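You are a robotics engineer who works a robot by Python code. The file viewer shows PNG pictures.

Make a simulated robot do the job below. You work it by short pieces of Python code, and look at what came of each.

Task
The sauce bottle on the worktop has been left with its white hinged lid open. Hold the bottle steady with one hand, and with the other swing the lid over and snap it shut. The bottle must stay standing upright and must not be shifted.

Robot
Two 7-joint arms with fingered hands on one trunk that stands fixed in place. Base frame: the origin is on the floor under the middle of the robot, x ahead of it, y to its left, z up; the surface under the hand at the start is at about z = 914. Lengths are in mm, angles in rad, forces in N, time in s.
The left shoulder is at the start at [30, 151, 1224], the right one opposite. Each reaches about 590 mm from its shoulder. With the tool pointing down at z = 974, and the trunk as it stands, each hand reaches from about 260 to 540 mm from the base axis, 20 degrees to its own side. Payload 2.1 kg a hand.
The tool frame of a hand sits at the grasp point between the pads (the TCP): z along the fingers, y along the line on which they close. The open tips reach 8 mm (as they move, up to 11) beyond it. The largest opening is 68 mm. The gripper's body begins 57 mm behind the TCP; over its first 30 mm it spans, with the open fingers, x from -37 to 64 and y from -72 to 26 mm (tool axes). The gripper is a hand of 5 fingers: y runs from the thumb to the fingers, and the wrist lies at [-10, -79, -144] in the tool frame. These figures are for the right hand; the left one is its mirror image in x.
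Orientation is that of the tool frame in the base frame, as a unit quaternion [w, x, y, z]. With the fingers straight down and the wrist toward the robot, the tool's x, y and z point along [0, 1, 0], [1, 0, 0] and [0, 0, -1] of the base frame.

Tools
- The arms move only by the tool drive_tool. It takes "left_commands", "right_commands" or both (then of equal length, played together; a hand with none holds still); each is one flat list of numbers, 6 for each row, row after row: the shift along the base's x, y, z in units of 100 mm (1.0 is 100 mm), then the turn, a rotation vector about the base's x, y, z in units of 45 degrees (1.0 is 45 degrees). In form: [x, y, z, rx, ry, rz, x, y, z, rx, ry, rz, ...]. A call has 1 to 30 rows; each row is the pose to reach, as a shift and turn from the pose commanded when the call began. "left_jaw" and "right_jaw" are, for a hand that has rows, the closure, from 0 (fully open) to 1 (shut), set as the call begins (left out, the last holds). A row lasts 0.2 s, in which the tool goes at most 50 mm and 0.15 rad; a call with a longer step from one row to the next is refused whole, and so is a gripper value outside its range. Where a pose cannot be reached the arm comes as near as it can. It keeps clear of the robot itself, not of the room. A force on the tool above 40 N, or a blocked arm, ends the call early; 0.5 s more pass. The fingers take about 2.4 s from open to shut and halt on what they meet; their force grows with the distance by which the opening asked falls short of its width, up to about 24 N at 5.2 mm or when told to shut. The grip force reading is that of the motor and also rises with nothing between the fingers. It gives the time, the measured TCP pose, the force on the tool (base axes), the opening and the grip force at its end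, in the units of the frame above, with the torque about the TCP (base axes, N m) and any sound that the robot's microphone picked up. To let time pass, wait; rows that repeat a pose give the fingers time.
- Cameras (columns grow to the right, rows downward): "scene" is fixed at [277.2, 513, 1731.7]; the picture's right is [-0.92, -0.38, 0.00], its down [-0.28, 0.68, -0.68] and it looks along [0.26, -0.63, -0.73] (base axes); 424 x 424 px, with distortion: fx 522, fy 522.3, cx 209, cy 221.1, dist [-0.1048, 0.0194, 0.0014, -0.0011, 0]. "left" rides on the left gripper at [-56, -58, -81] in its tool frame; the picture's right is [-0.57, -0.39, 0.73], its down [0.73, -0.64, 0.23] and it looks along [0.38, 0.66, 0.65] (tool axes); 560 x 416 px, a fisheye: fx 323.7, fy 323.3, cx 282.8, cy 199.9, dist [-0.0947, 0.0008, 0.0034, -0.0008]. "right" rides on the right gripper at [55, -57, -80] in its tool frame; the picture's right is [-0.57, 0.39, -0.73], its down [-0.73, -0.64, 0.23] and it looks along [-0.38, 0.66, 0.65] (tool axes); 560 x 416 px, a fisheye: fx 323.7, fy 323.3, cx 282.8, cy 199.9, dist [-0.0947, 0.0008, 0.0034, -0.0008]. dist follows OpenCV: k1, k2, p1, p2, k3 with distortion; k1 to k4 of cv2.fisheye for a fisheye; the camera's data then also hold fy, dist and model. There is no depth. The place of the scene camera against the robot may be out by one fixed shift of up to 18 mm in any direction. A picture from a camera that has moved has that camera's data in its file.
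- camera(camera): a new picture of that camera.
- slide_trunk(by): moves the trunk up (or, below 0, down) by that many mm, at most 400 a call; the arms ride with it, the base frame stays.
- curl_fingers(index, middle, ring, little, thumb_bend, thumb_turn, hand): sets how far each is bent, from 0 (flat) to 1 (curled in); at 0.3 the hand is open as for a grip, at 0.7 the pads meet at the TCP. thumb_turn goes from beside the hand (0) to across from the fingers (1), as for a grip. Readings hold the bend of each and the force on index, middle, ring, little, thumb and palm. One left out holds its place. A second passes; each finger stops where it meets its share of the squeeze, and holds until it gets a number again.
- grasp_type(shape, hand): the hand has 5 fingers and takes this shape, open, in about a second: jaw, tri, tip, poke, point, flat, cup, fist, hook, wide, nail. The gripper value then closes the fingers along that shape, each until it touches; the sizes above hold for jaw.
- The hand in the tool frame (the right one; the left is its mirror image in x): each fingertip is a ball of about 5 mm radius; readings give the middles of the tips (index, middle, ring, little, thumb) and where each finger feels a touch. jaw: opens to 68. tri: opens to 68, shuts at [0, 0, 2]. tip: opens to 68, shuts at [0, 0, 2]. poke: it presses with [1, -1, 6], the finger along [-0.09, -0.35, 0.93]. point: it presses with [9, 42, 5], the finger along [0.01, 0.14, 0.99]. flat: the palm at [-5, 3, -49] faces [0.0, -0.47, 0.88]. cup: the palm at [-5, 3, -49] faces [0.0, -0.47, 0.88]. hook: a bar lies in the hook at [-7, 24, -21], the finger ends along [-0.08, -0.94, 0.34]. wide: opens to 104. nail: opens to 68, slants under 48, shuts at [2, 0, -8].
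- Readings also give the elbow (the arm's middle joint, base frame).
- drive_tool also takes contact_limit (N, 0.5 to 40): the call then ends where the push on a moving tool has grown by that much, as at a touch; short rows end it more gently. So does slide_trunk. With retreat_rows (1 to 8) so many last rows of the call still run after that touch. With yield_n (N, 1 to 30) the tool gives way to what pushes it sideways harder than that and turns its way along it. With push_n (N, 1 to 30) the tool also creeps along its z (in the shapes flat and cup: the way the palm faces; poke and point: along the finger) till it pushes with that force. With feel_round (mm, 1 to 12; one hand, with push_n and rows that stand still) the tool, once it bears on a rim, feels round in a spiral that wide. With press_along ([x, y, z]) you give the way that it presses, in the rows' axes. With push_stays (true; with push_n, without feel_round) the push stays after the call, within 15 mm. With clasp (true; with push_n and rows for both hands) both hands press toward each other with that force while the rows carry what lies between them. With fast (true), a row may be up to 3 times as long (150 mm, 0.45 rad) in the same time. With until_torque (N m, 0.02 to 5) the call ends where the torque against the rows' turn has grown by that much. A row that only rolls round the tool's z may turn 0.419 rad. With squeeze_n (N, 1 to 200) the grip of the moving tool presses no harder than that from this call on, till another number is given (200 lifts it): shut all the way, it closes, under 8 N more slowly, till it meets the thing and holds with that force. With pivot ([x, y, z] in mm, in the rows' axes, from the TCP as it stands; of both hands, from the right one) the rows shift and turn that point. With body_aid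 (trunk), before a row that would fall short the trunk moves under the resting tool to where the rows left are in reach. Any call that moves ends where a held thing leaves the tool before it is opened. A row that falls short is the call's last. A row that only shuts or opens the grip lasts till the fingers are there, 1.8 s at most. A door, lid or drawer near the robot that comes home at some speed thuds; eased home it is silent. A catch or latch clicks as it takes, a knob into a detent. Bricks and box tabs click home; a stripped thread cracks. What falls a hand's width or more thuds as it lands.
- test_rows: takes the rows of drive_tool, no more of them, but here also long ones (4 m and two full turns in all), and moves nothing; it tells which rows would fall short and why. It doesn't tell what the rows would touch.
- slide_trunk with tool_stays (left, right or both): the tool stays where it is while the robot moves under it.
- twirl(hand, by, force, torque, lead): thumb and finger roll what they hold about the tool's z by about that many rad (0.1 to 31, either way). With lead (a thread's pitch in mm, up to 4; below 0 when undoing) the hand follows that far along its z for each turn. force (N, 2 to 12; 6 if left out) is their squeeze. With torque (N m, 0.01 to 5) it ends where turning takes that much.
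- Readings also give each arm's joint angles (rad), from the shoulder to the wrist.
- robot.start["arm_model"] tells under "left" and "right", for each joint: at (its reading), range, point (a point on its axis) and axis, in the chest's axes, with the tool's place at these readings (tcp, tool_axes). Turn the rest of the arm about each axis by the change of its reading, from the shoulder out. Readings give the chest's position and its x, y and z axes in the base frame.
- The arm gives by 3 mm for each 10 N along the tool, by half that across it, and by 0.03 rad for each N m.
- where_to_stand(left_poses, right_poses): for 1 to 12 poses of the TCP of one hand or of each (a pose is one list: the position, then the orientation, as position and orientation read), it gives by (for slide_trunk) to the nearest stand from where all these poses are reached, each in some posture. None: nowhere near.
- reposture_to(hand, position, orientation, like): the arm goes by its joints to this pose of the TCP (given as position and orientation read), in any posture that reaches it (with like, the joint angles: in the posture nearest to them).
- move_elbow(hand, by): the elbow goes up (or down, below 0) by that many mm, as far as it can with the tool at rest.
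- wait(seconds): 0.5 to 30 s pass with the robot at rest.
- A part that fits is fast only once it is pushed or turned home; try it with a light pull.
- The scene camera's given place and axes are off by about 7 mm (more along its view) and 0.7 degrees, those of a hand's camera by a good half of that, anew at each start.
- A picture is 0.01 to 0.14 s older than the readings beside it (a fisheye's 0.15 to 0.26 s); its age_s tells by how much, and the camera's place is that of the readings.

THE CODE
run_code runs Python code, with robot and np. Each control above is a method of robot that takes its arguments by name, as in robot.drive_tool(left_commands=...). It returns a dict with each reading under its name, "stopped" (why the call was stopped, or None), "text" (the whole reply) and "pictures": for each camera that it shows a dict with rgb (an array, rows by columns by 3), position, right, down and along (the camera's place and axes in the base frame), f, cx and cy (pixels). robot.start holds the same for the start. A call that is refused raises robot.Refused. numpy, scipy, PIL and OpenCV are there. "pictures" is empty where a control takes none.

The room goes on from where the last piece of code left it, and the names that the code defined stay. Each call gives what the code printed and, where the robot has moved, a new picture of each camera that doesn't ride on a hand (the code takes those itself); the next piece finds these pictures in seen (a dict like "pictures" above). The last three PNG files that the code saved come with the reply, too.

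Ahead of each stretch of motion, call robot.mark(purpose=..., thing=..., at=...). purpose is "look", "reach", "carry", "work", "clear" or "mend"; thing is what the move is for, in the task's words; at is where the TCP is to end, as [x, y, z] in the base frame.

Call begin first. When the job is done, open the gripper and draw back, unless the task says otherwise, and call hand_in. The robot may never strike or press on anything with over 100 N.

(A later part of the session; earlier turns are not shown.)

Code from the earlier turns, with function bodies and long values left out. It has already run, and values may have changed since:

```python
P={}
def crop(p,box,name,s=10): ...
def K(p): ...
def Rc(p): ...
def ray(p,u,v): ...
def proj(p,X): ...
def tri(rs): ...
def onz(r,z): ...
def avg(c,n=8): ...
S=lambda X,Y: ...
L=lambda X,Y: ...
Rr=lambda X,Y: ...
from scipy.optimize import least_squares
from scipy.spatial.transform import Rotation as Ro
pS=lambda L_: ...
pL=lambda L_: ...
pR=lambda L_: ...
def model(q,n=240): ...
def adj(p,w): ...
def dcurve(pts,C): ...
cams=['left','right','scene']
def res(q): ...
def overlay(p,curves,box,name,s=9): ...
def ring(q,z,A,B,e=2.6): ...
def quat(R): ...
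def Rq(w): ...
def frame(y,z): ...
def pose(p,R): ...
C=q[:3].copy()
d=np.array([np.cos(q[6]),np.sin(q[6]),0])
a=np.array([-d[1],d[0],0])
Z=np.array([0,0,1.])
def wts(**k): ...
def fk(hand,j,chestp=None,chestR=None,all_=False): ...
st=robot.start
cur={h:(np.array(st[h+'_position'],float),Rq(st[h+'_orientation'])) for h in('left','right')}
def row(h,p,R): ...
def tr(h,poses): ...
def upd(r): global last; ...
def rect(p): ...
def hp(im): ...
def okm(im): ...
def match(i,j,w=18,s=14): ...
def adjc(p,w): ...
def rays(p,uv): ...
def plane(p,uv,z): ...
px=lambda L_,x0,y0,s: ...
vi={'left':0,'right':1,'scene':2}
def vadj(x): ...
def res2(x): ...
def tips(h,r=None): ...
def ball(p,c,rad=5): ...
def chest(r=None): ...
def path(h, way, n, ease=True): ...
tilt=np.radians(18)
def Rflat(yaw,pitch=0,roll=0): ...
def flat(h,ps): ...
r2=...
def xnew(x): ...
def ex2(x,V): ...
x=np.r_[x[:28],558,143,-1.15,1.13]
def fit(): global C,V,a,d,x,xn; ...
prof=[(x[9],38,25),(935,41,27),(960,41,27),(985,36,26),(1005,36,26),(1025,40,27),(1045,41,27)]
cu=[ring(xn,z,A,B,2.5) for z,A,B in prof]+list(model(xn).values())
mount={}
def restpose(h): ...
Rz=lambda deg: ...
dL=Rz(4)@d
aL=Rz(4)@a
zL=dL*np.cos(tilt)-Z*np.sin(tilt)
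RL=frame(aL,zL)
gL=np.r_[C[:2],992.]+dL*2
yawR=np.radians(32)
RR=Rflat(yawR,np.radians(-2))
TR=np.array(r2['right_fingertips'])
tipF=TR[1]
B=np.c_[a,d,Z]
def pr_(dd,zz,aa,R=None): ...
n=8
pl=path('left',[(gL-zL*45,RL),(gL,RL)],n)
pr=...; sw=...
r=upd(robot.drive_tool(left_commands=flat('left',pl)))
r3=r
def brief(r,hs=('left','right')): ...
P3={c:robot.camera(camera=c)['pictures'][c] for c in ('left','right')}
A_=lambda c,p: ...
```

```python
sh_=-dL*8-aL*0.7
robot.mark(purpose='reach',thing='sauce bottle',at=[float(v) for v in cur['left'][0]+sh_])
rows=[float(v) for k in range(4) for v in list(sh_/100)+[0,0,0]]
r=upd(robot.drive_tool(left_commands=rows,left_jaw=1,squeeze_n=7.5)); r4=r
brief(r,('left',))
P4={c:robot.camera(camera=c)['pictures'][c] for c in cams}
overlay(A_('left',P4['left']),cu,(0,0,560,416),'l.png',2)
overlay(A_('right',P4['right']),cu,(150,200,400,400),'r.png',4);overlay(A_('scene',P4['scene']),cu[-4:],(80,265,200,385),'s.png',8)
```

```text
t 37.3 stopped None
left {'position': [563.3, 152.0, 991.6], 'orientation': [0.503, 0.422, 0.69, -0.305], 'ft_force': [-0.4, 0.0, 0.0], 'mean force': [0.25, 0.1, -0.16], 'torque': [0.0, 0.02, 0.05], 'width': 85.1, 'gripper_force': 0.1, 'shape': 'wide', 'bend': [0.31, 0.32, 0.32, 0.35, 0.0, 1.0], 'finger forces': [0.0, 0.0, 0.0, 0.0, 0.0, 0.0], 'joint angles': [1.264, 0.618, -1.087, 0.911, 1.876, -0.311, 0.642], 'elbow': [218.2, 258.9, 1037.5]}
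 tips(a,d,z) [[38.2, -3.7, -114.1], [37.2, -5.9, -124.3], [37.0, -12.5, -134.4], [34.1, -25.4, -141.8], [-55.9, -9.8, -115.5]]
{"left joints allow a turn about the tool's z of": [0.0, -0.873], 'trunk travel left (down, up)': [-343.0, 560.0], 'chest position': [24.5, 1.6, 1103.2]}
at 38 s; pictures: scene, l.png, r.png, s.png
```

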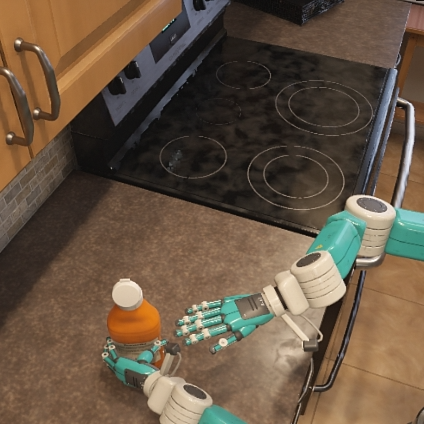

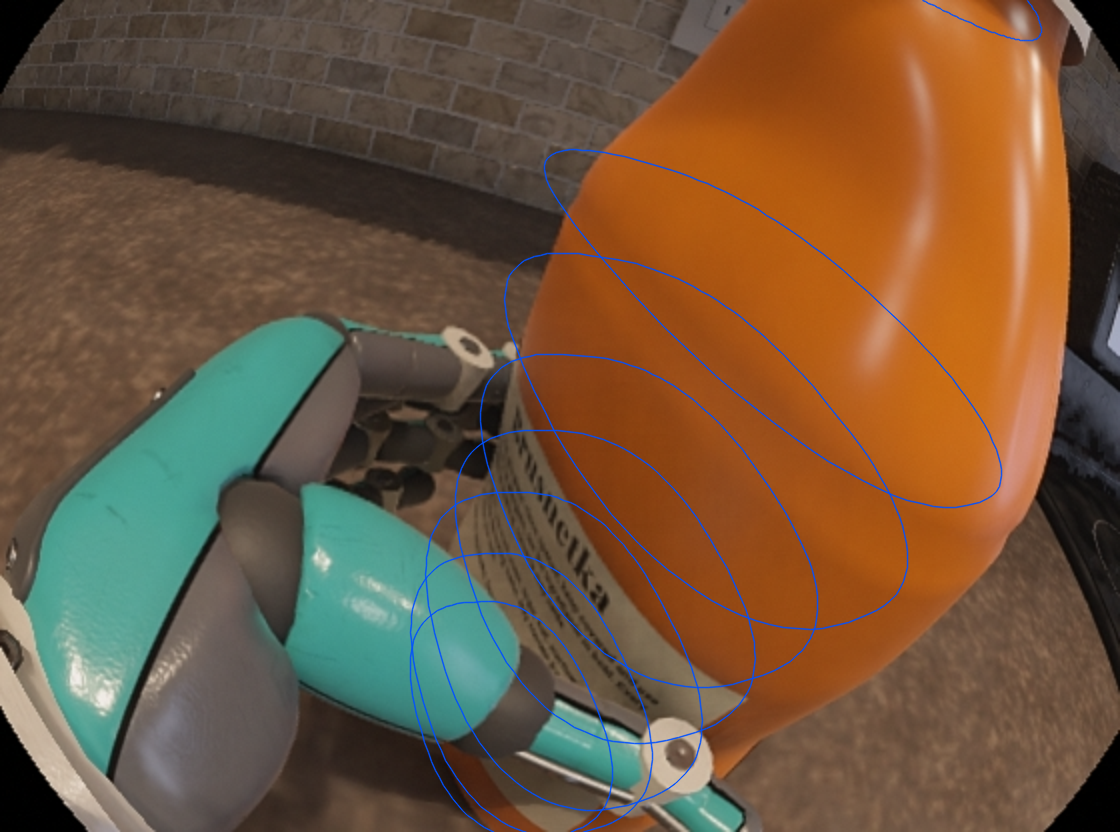

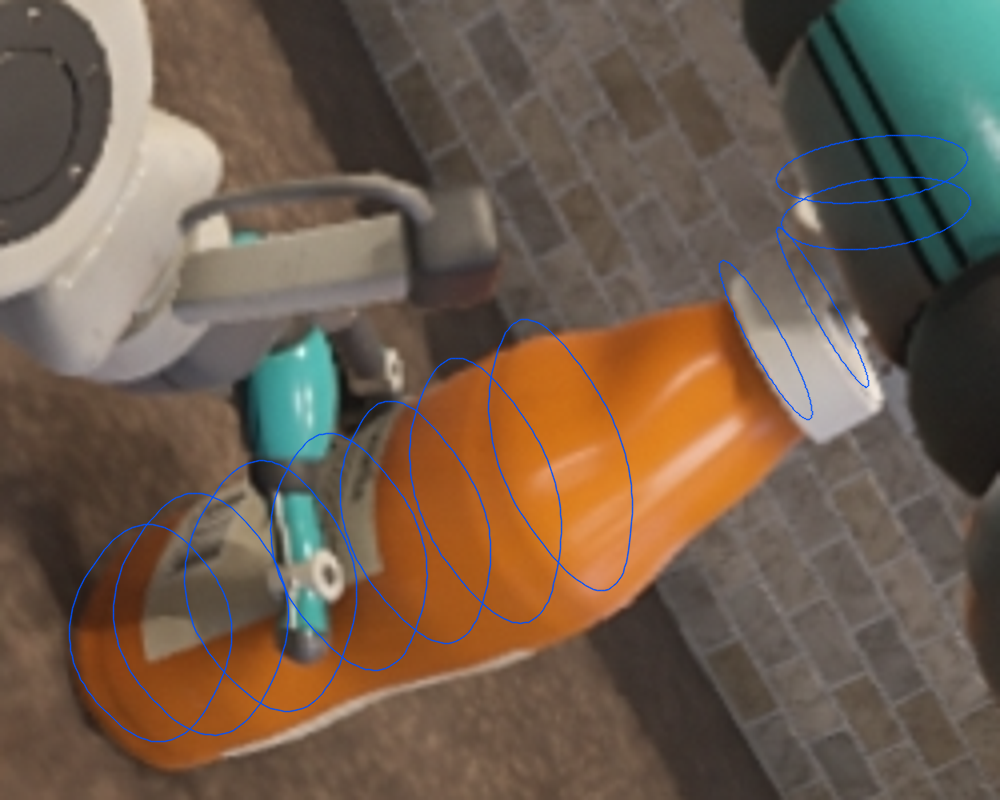

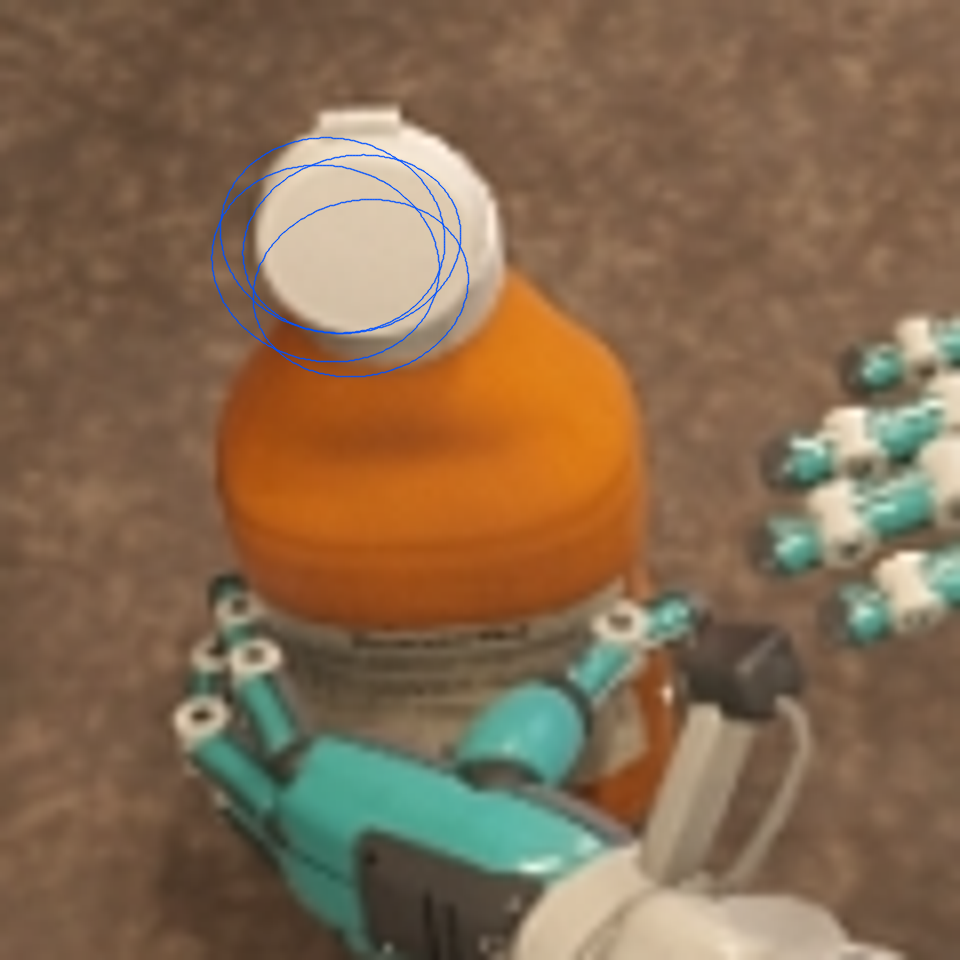

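```python
r=upd(robot.wait(seconds=0.5)); brief(r,('left',))
P5={c:robot.camera(camera=c)['pictures'][c] for c in ('right','scene')}
crop(P5['right'],(310,230,390,320),'r.png',11)
crop(P5['scene'],(95,270,155,330),'s.png',15)
overlay(A_('scene',P5['scene']),cu[-4:],(80,265,200,385),'s2.png',8)
```

```text
t 38.4 stopped None
left {'position': [562.4, 153.5, 992.0], 'orientation': [0.503, 0.422, 0.69, -0.305], 'ft_force': [-0.2, 1.9, 0.9], 'mean force': [0.05, 0.99, 0.03], 'torque': [0.01, 0.0, -0.01], 'width': 81.3, 'gripper_force': 5.1, 'shape': 'wide', 'bend': [0.35, 0.39, 0.41, 0.42, 0.0, 1.0], 'finger forces': [0.6, 1.1, 0.1, 0.0, 1.1, 0.0], 'touch': [[-4.3, 28.0, 0.3], [7.4, 27.7, 3.0], None, None, [-2.2, -36.0, -11.4]], 'joint angles': [1.264, 0.618, -1.086, 0.911, 1.876, -0.311, 0.642], 'elbow': [218.2, 258.9, 1037.5]}
 tips(a,d,z) [[33.7, -4.0, -114.3], [30.2, -7.6, -125.0], [29.7, -12.5, -134.7], [27.7, -25.1, -140.8], [-51.5, -8.0, -115.7]]
{'trunk travel left (down, up)': [-343.0, 560.0], 'chest position': [25.3, 2.4, 1103.2]}
at 38 s; pictures: scene, r.png, s.png, s2.png
```

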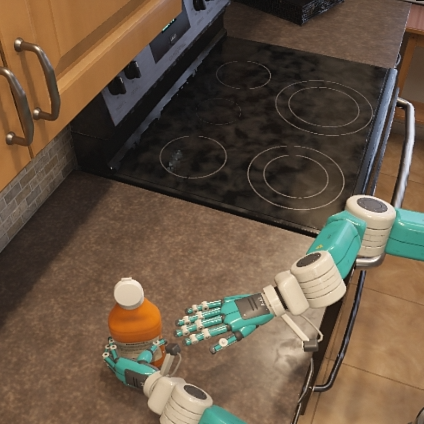

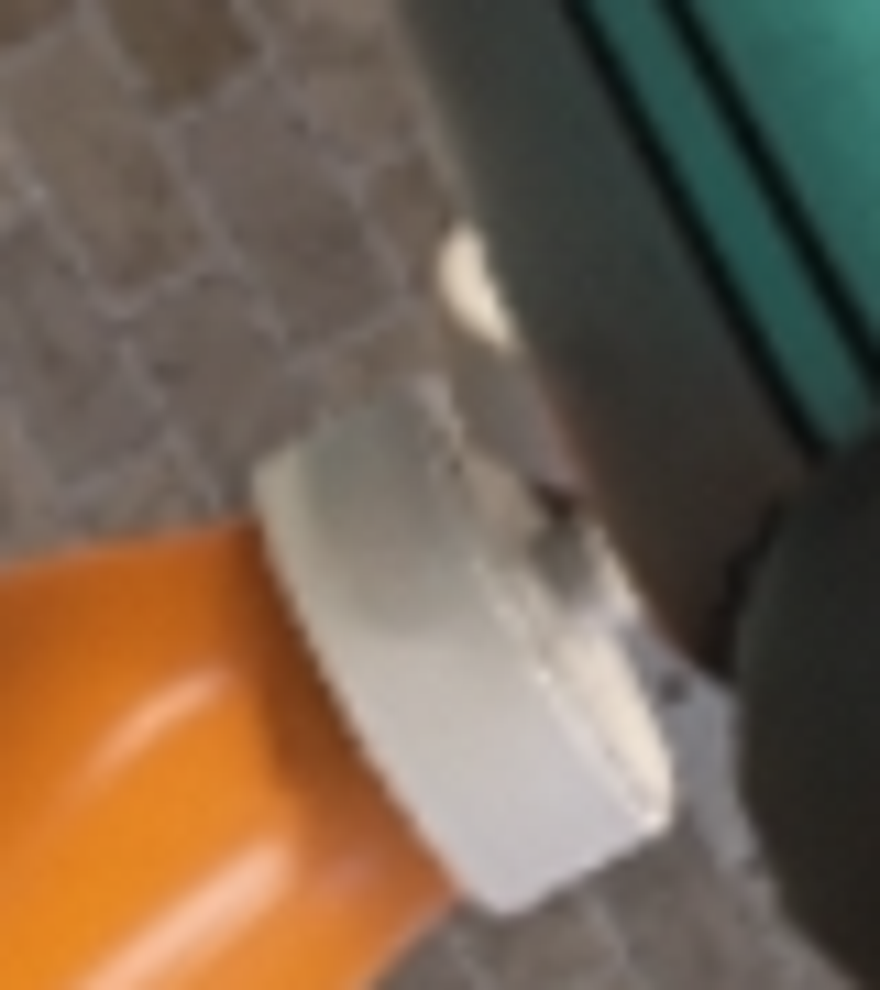

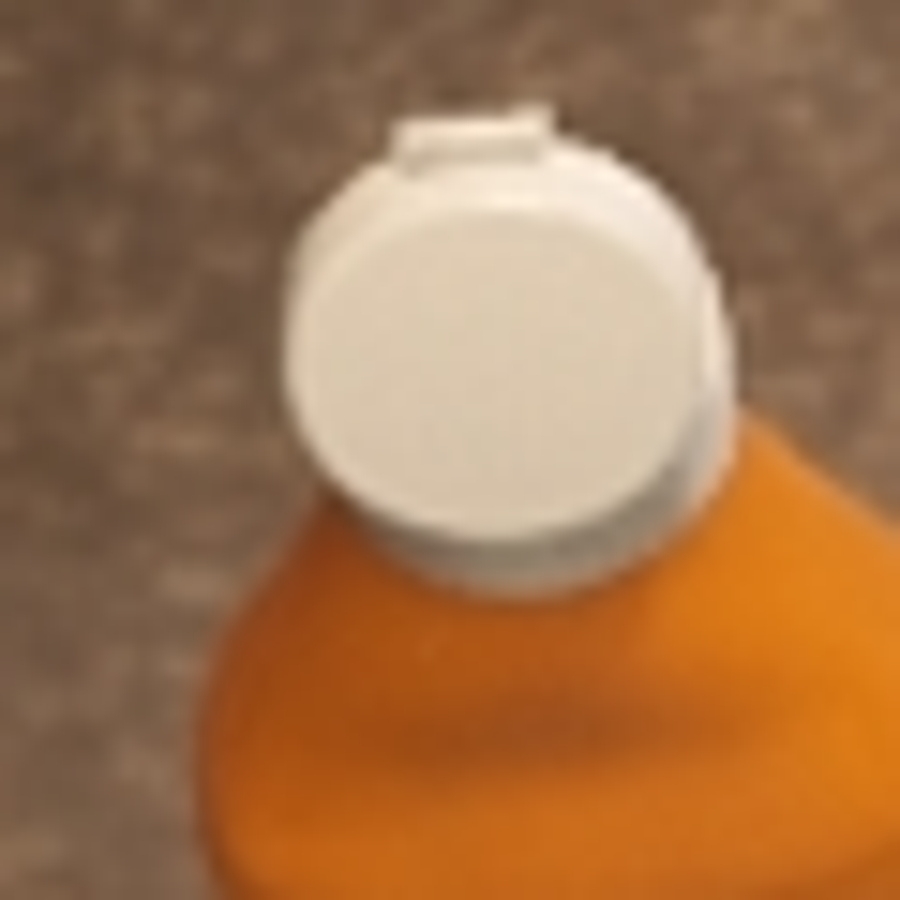

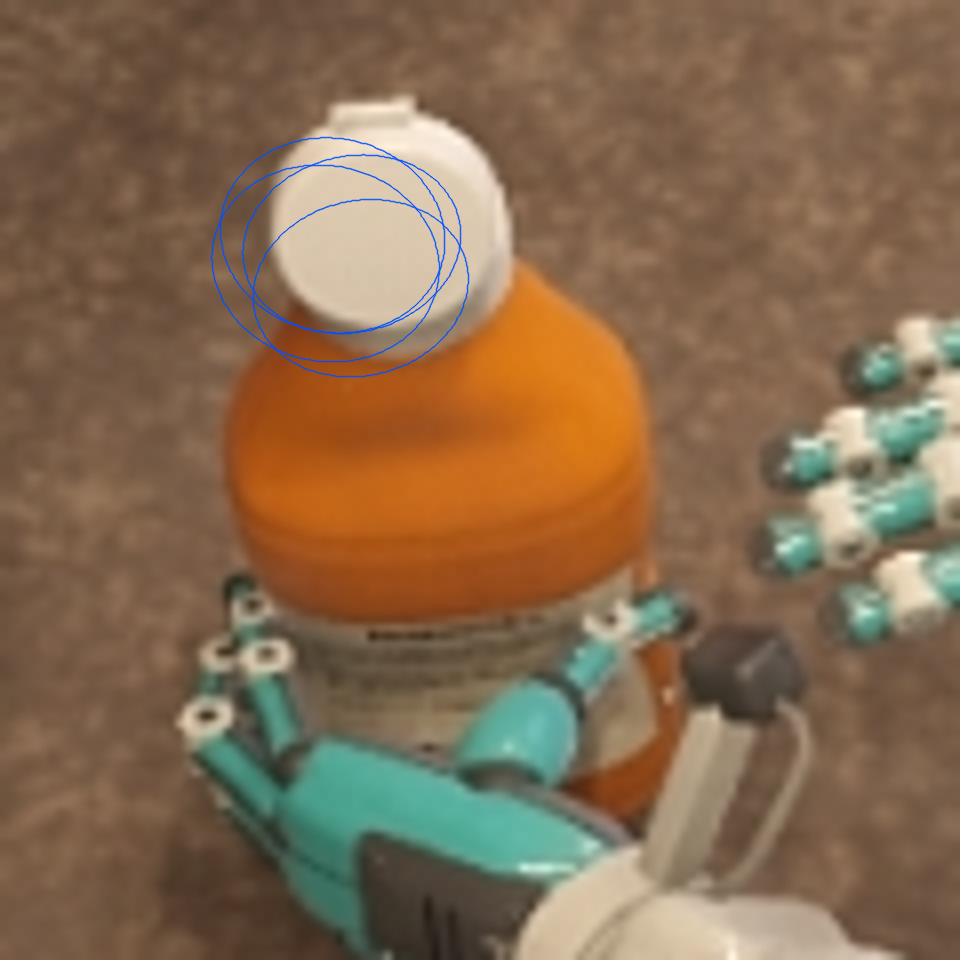

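```python
r=upd(robot.wait(seconds=0.5)); brief(r,('left',)); r6=r
P6={c:robot.camera(camera=c)['pictures'][c] for c in cams}
crop(P6['right'],(310,230,390,320),'r.png',11)
crop(P6['scene'],(95,270,155,330),'s.png',15)
overlay(A_('scene',P6['scene']),cu[-4:],(80,265,200,385),'s2.png',8)
```

```text
t 38.9 stopped None
left {'position': [562.5, 153.4, 992.1], 'orientation': [0.503, 0.422, 0.69, -0.305], 'ft_force': [0.3, 1.4, 0.0], 'mean force': [0.37, 1.45, 0.17], 'torque': [0.0, -0.02, 0.0], 'width': 81.3, 'gripper_force': 5.7, 'shape': 'wide', 'bend': [0.35, 0.39, 0.41, 0.44, 0.0, 1.0], 'finger forces': [0.6, 1.1, 0.2, 0.0, 0.9, 0.1], 'touch': [[-3.9, 27.5, -0.6], [7.6, 27.3, 2.8], None, None, [-2.0, -36.0, -11.2]], 'joint angles': [1.264, 0.618, -1.087, 0.911, 1.874, -0.311, 0.642], 'elbow': [218.2, 258.9, 1037.5]}
 tips(a,d,z) [[33.7, -3.8, -114.2], [30.3, -7.5, -124.9], [29.7, -12.4, -134.6], [26.5, -23.3, -140.3], [-50.8, -9.1, -116.0]]
{'trunk travel left (down, up)': [-343.0, 560.0], 'chest position': [25.4, 2.4, 1103.2]}
at 39 s; pictures: scene, r.png, s.png, s2.png
```

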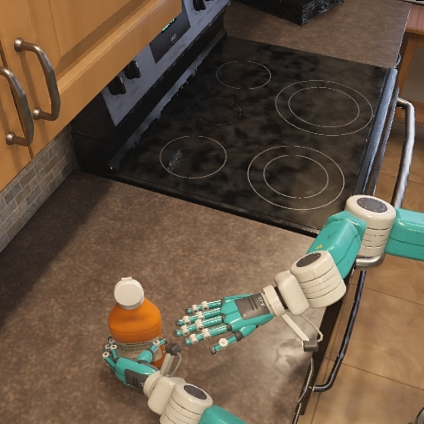

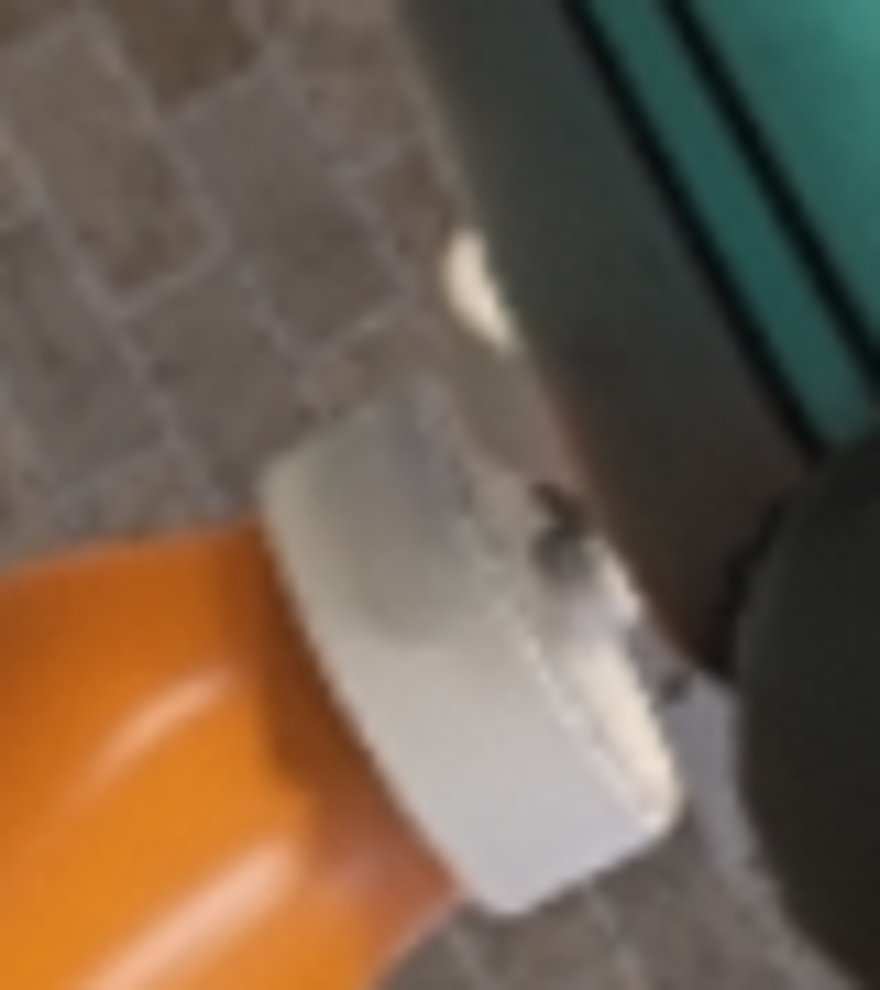

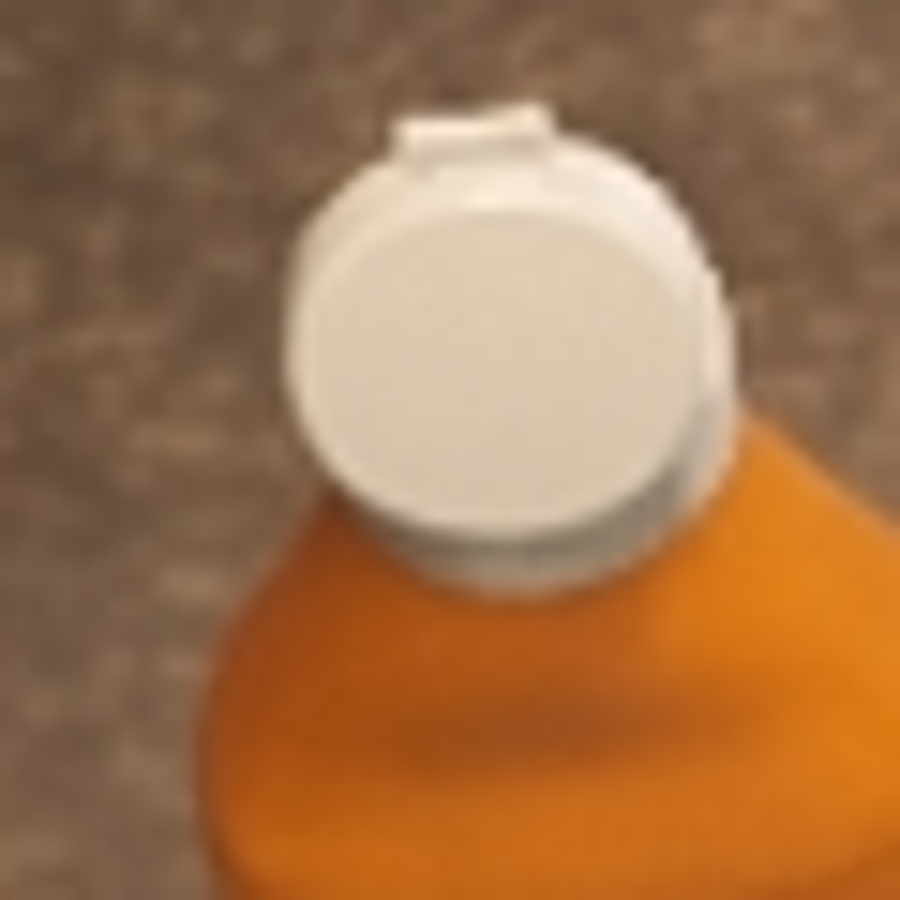

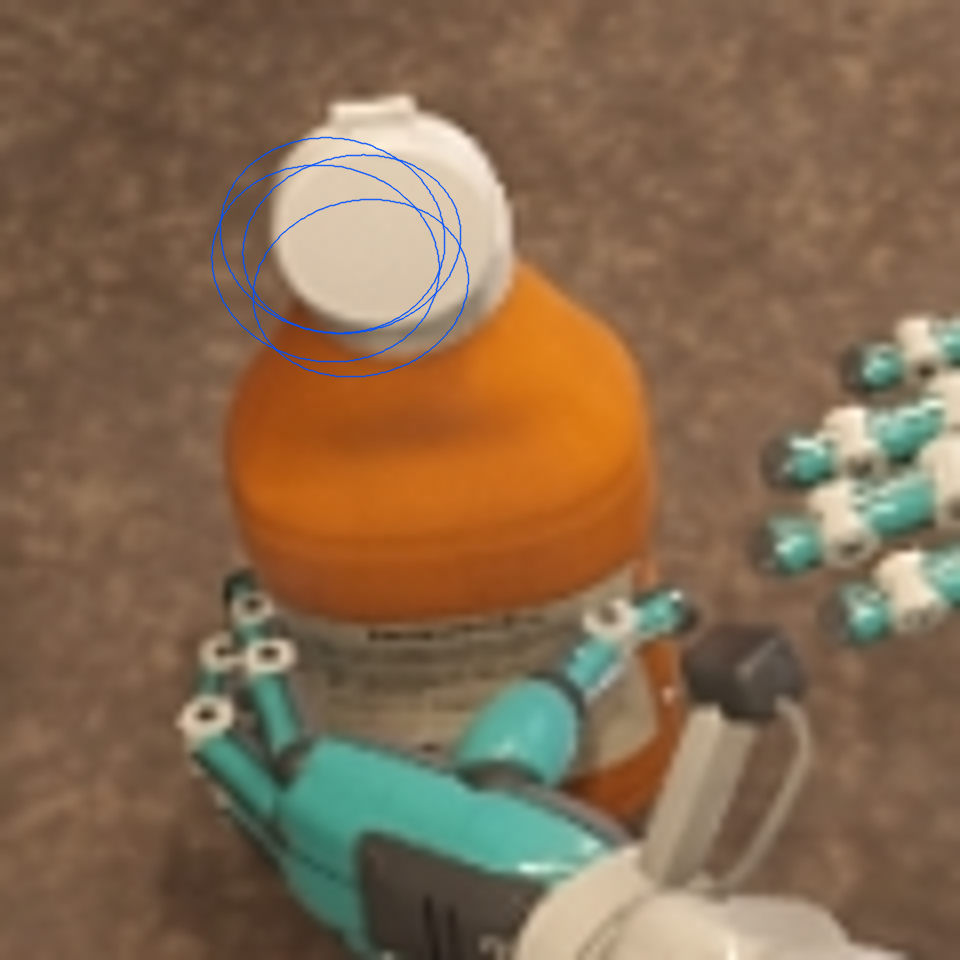

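```python
C_ref=C.copy(); xn_ref=xn.copy(); B_ref=B.copy()
def fitpose(O,y0,free=(0,1,6,7)):
    def rs(v):
        y=y0.copy(); y[list(free)]=v; M=model(y)
        return np.concatenate([dcurve(pts,proj(p,M[k])) for p,k,pts in O])
    f=least_squares(rs,y0[list(free)],x_scale=[.02 if i in(6,7) else 1 for i in free]); y=y0.copy(); y[list(free)]=f.x
    print('fit',y[:3],np.degrees(y[6:8]),'rms',np.sqrt((f.fun**2).mean()).round(2),'shift(a,d,z)',(y[:3]-C_ref)@B_ref); return y
pS6=A_('scene',P6['scene']); pR6=A_('right',P6['right'])
O=[(pS6,'lt',px([(285,350),(315,265),(390,210),(490,192),(590,215),(670,275),(700,365),(665,465),(585,525),(490,542),(390,515),(315,440)],95,270,15)),
(pS6,'lb',px([(310,220),(365,170),(600,152),(675,208)],95,270,15)),
(pS6,'cb',px([(740,410),(712,500),(640,570),(530,600),(430,582)],95,270,15)),
(pR6,'cb',px([(260,480),(275,565),(335,695),(420,830),(505,915)],310,230,11)),
(pR6,'ct',px([(495,600),(565,725),(655,830),(682,795),(655,705)],310,230,11))]
y0=xn.copy(); y0[:2]+=(-9*a+6*d)[:2]; y0[6]+=.08
y6=fitpose(O,y0)
def BB(y): d_=np.array([np.cos(y[6]),np.sin(y[6]),0]); return np.c_[[-d_[1],d_[0],0],d_,Z]
for rr,yy in((r6,y6),(r3,xn_ref)):
    p=np.array(rr['left_position']);R=Rq(rr['left_orientation'])
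    print([((p+R@np.array(t)-yy[:3])@BB(yy)).round(1) for t in rr['left_touch'] if t], 'tcp',(p-yy[:3])@BB(yy))
cu6=[ring(y6,z,A,B_,2.5) for z,A,B_ in prof]+list(model(y6).values())
overlay(A_('left',P6['left']),cu6,(0,0,560,416),'l.png',2); overlay(pR6,cu6,(150,200,400,400),'r.png',4)
g2=np.r_[y6[:2],992]+dL*3.5-aL*1.5
print(g2,g2-cur['left'][0]); print(tr('left',[(g2,cur['left'][1]),(g2+C_ref-y6[:3],cur['left'][1])])['text'])
```

```text
fit [ 559.36  139.96 1109.35] [-63.08  65.18] rms 0.73 shift(a,d,z) [-8.34  5.19  0.  ]
[array([  36.4,  -10.1, -113.3]), array([  36.2,  -10.4, -125.2]), array([ -27.2,  -20.4, -112. ])] tcp [   8.88  -10.56 -117.25]
[array([ -34.7,  -14.4, -111.3])] tcp [   0.78    3.89 -117.75]
[559.65 136.16 992.  ] [ -2.85 -17.24  -0.1 ]
every row is in reach
left fingertips at the last pose, as now bent (base frame): [[594.0, 153.0, 996.0], [590.0, 155.0, 986.0], [586.0, 161.0, 977.0], [580.0, 169.0, 971.0], [514.0, 124.0, 996.0]]
at 39 s; pictures: scene, l.png, r.png
```

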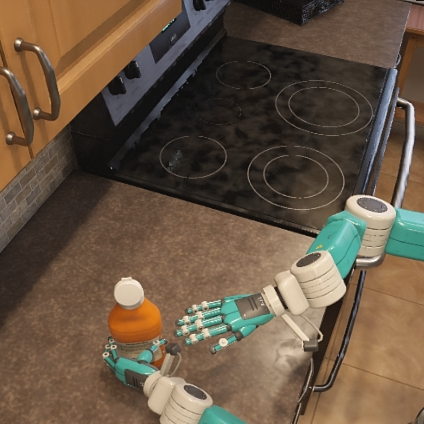

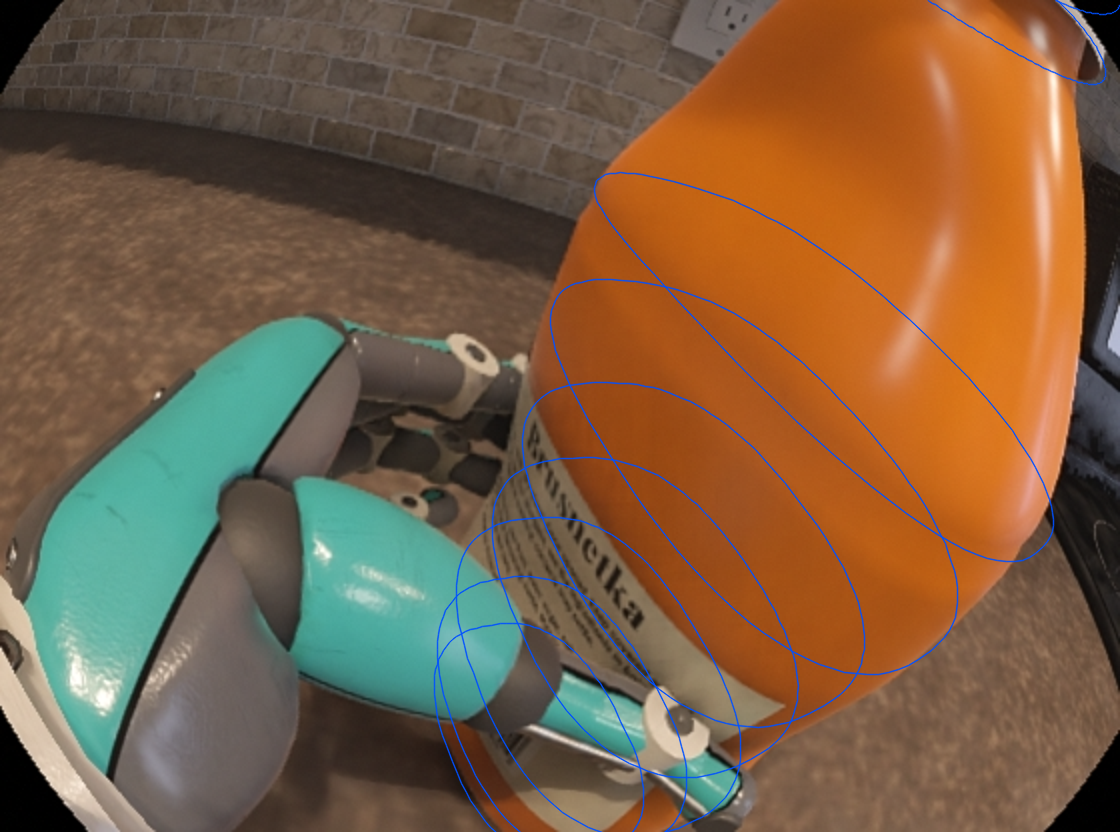

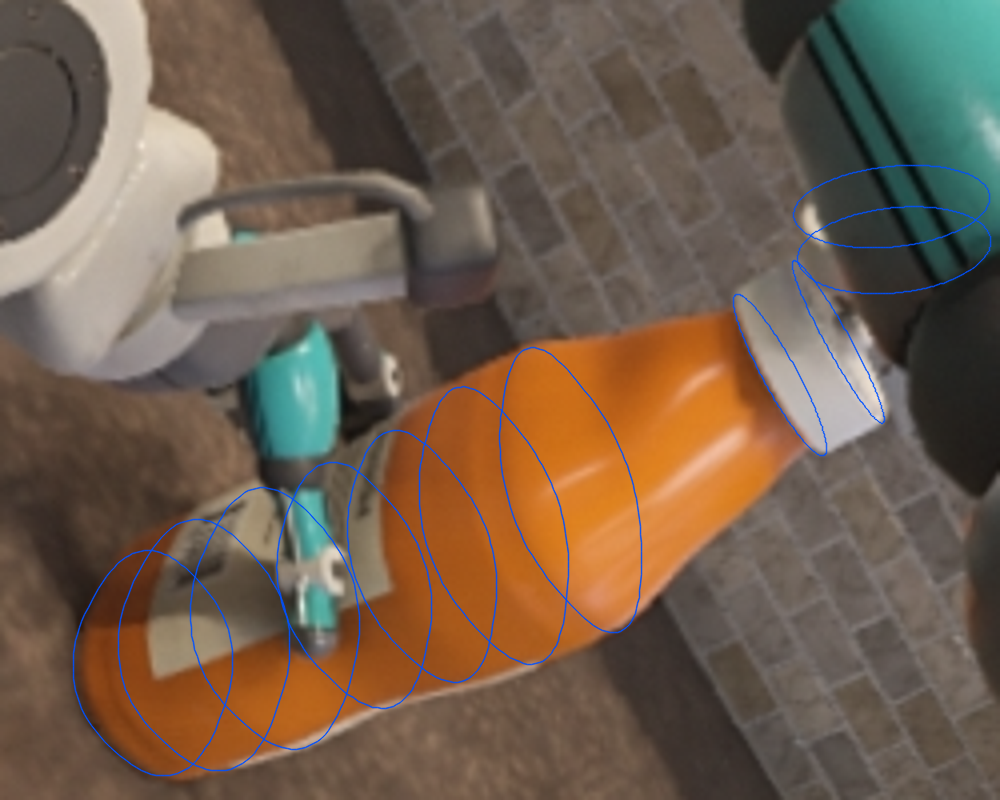

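```python
g2=np.r_[y6[:2],992]+dL*4-aL*1.5
sh_=g2-cur['left'][0]
robot.mark(purpose='mend',thing='sauce bottle',at=[float(v) for v in g2])
rows=[float(v) for k in (0,0.03,0.15,0.4,0.68,0.9,1) for v in list(k*sh_/100)+[0,0,0]]
r=upd(robot.drive_tool(left_commands=rows,left_jaw=0)); r7=r
C=y6[:3].copy(); B=BB(y6); a,d=B[:,0],B[:,1]
brief(r,('left',))
P7={c:robot.camera(camera=c)['pictures'][c] for c in ('right','scene')}
overlay(A_('right',P7['right']),cu6,(150,200,400,400),'r.png',4);overlay(A_('scene',P7['scene']),cu6[-4:],(80,265,200,385),'s.png',8)
```

```text
t 41.5 stopped None
left {'position': [560.9, 136.8, 990.5], 'orientation': [0.503, 0.422, 0.69, -0.305], 'ft_force': [0.5, 0.0, -1.0], 'torque': [-0.03, -0.02, 0.01], 'width': 102.7, 'gripper_force': 0.0, 'shape': 'wide', 'bend': [0.11, 0.14, 0.11, 0.0, 0.0, 1.0], 'finger forces': [0.1, 0.0, 0.0, 0.0, 0.1, 0.0], 'joint angles': [1.3, 0.627, -1.21, 0.976, 1.775, -0.232, 0.834], 'elbow': [220.3, 259.6, 1043.7]}
 tips(a,d,z) [[56.3, -4.3, -111.8], [56.9, -7.6, -122.0], [56.3, -14.0, -132.3], [50.8, -30.6, -139.3], [-56.4, -6.9, -115.5]]
{"left joints allow a turn about the tool's z of": [0.0, 0.0], 'trunk travel left (down, up)': [-343.0, 560.0], 'chest position': [25.4, 1.4, 1103.9]}
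at 42 s; pictures: scene, r.png, s.png
```

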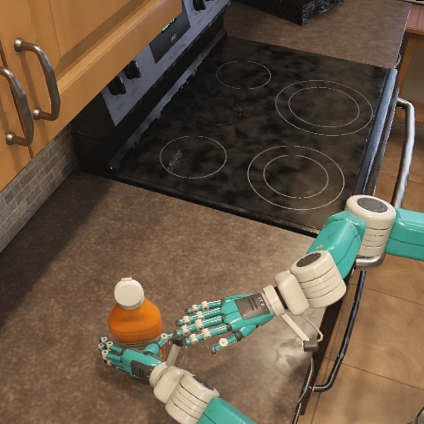

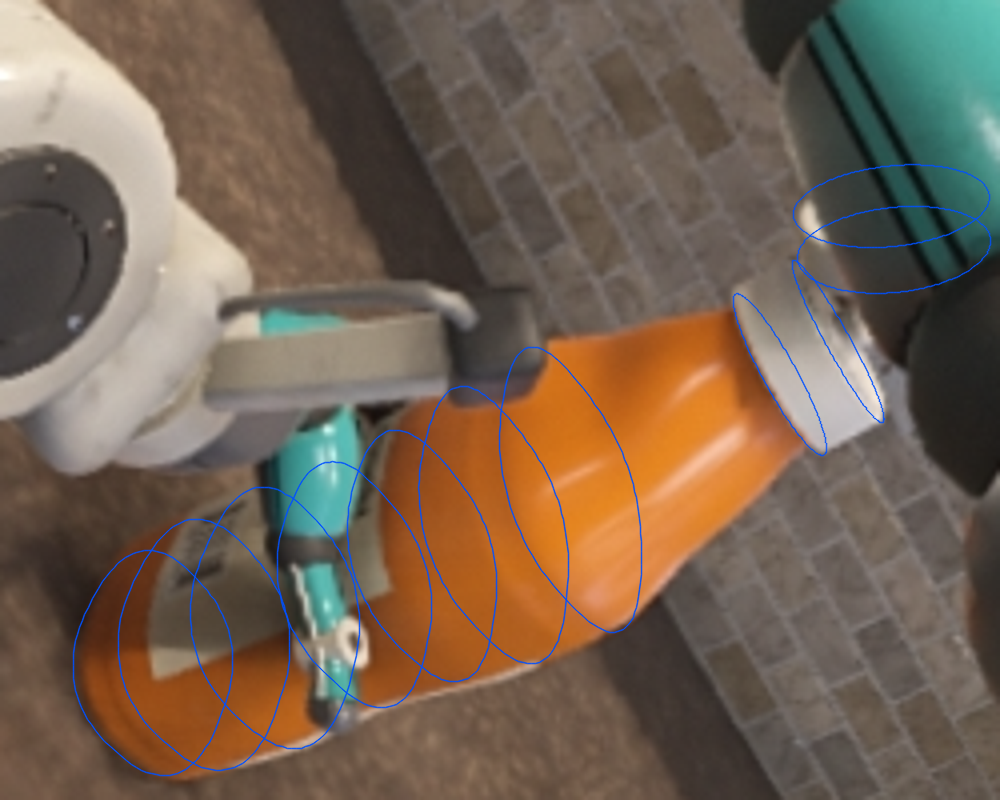

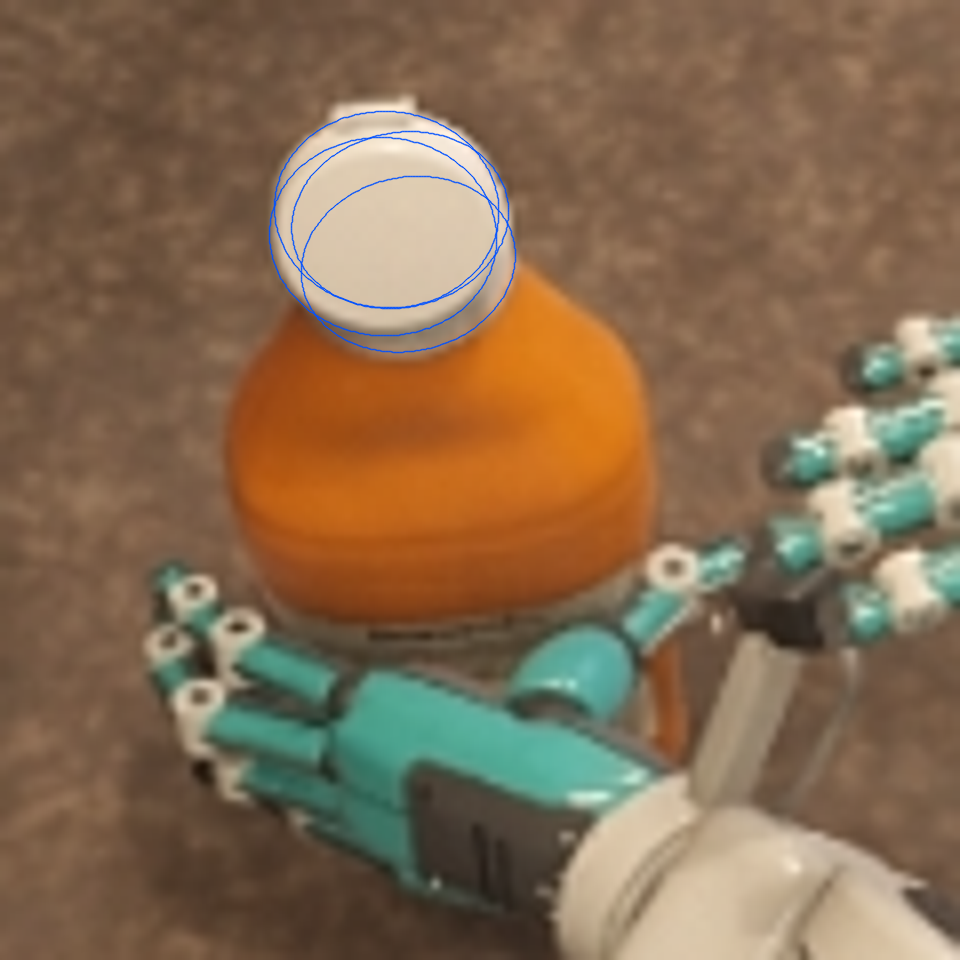

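```python
robot.mark(purpose='reach',thing='sauce bottle',at=[float(v) for v in cur['left'][0]])
r=upd(robot.curl_fingers(index=0.31,middle=0.31,ring=0.28,hand='left')); r8=r
brief(r,('left',))
P8={c:robot.camera(camera=c)['pictures'][c] for c in ('right','scene')}
overlay(A_('right',P8['right']),cu6,(150,200,400,400),'r.png',4);overlay(A_('scene',P8['scene']),cu6[-4:],(80,265,200,385),'s.png',8)
```

```text
t 43.1 stopped None
left {'position': [560.9, 136.5, 990.6], 'orientation': [0.503, 0.422, 0.69, -0.305], 'ft_force': [0.8, 0.4, 0.3], 'mean force': [0.32, 0.36, 0.01], 'torque': [-0.02, -0.03, -0.01], 'width': 90.0, 'gripper_force': 0.6, 'shape': 'fingers', 'bend': [0.19, 0.24, 0.22, 0.0, 0.0, 1.0], 'finger forces': [1.2, 0.0, 0.1, 0.0, 0.0, 0.0], 'touch': [[-7.1, 32.6, -24.8], None, None, None, None], 'joint angles': [1.304, 0.627, -1.213, 0.977, 1.772, -0.23, 0.841], 'elbow': [219.6, 261.2, 1042.0]}
 tips(a,d,z) [[49.6, 0.9, -113.3], [44.9, 2.1, -125.7], [46.8, -6.8, -135.3], [50.7, -30.3, -139.2], [-56.4, -6.1, -114.4]]
{'trunk travel left (down, up)': [-343.0, 560.0], 'chest position': [25.5, 1.6, 1103.9]}
at 43 s; pictures: scene, r.png, s.png
```

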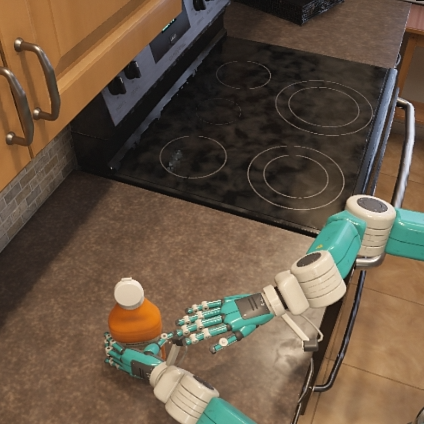

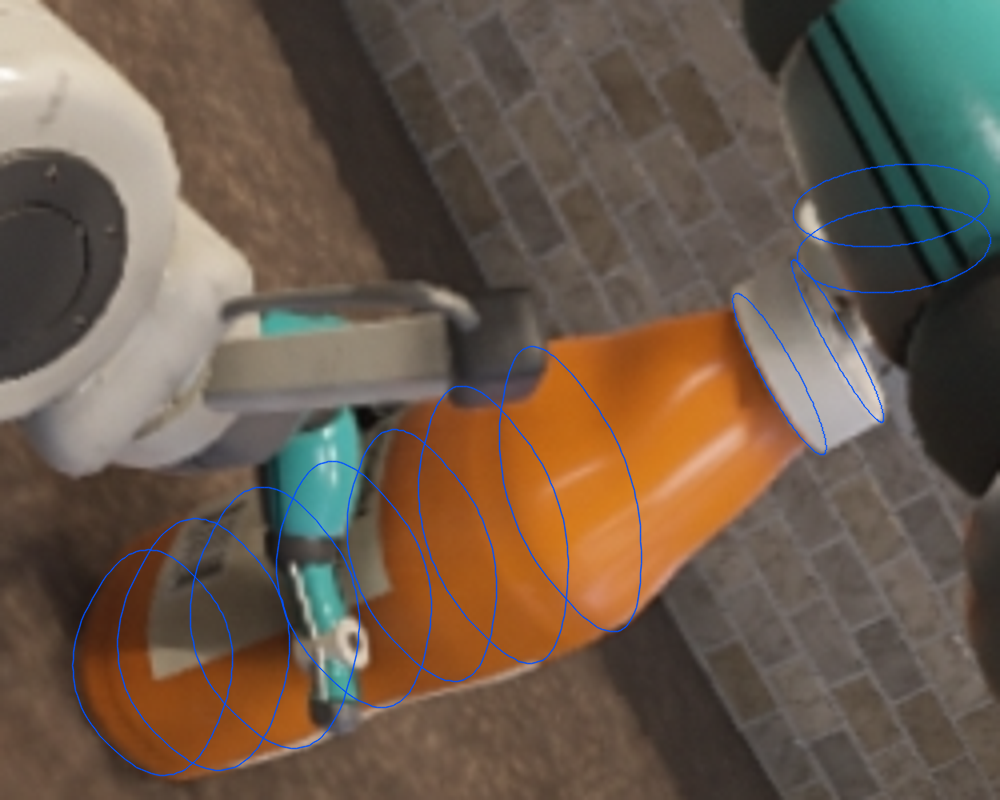

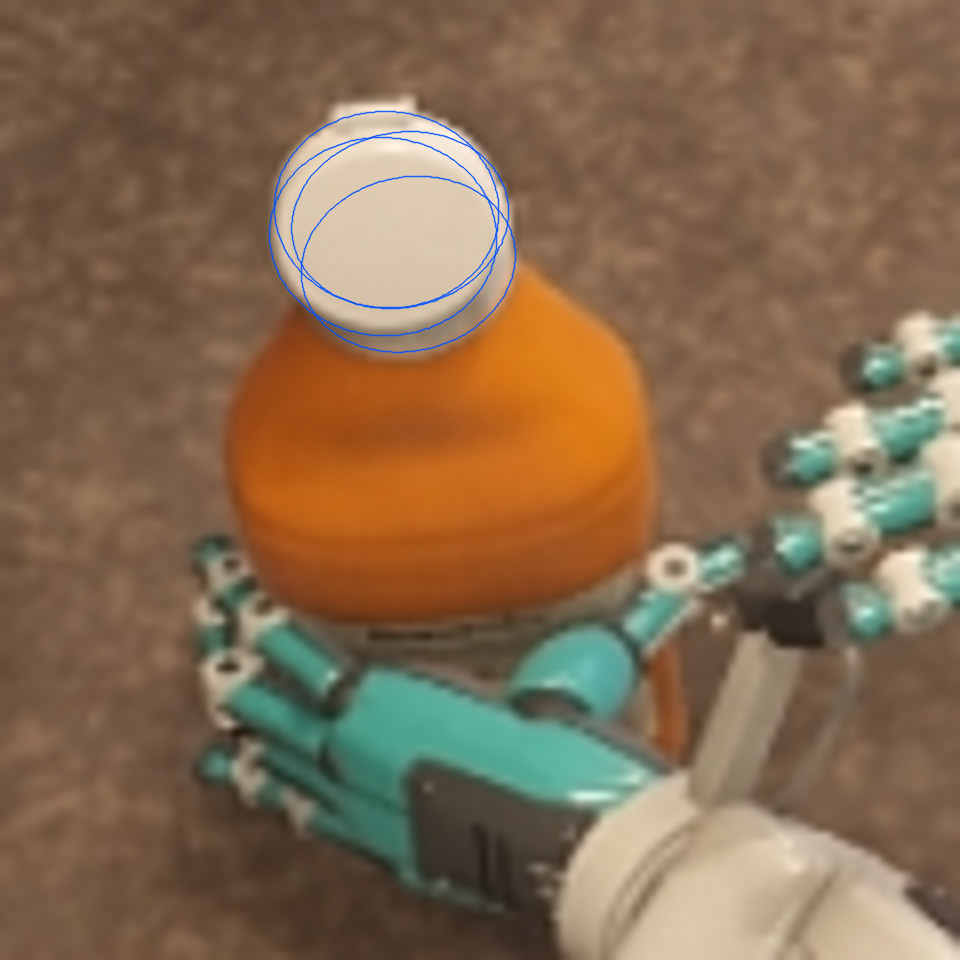

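```python
r=upd(robot.wait(seconds=0.5)); brief(r,('left',)); r9=r
P8={c:robot.camera(camera=c)['pictures'][c] for c in ('right','scene')}
overlay(A_('right',P8['right']),cu6,(150,200,400,400),'r.png',4);overlay(A_('scene',P8['scene']),cu6[-4:],(80,265,200,385),'s.png',8)
```

```text
t 43.6 stopped None
left {'position': [561.2, 136.8, 990.6], 'orientation': [0.503, 0.422, 0.69, -0.305], 'ft_force': [0.6, 0.8, 0.0], 'mean force': [0.91, 0.89, 0.21], 'torque': [0.0, 0.0, 0.0], 'width': 87.8, 'gripper_force': 1.2, 'shape': 'fingers', 'bend': [0.22, 0.28, 0.27, 0.0, 0.0, 1.0], 'finger forces': [1.0, 0.9, 0.1, 0.0, 0.2, 0.0], 'touch': [[-6.7, 36.4, -17.3], [7.5, 37.1, 1.3], None, None, None], 'joint angles': [1.304, 0.627, -1.213, 0.977, 1.772, -0.23, 0.841], 'elbow': [219.6, 261.2, 1042.0]}
 tips(a,d,z) [[46.3, 2.3, -114.2], [40.9, 3.6, -126.7], [42.2, -2.8, -135.4], [51.1, -30.4, -139.2], [-56.0, -6.2, -114.4]]
{'trunk travel left (down, up)': [-343.0, 560.0], 'chest position': [25.7, 1.8, 1103.9]}
at 44 s; pictures: scene, r.png, s.png
```

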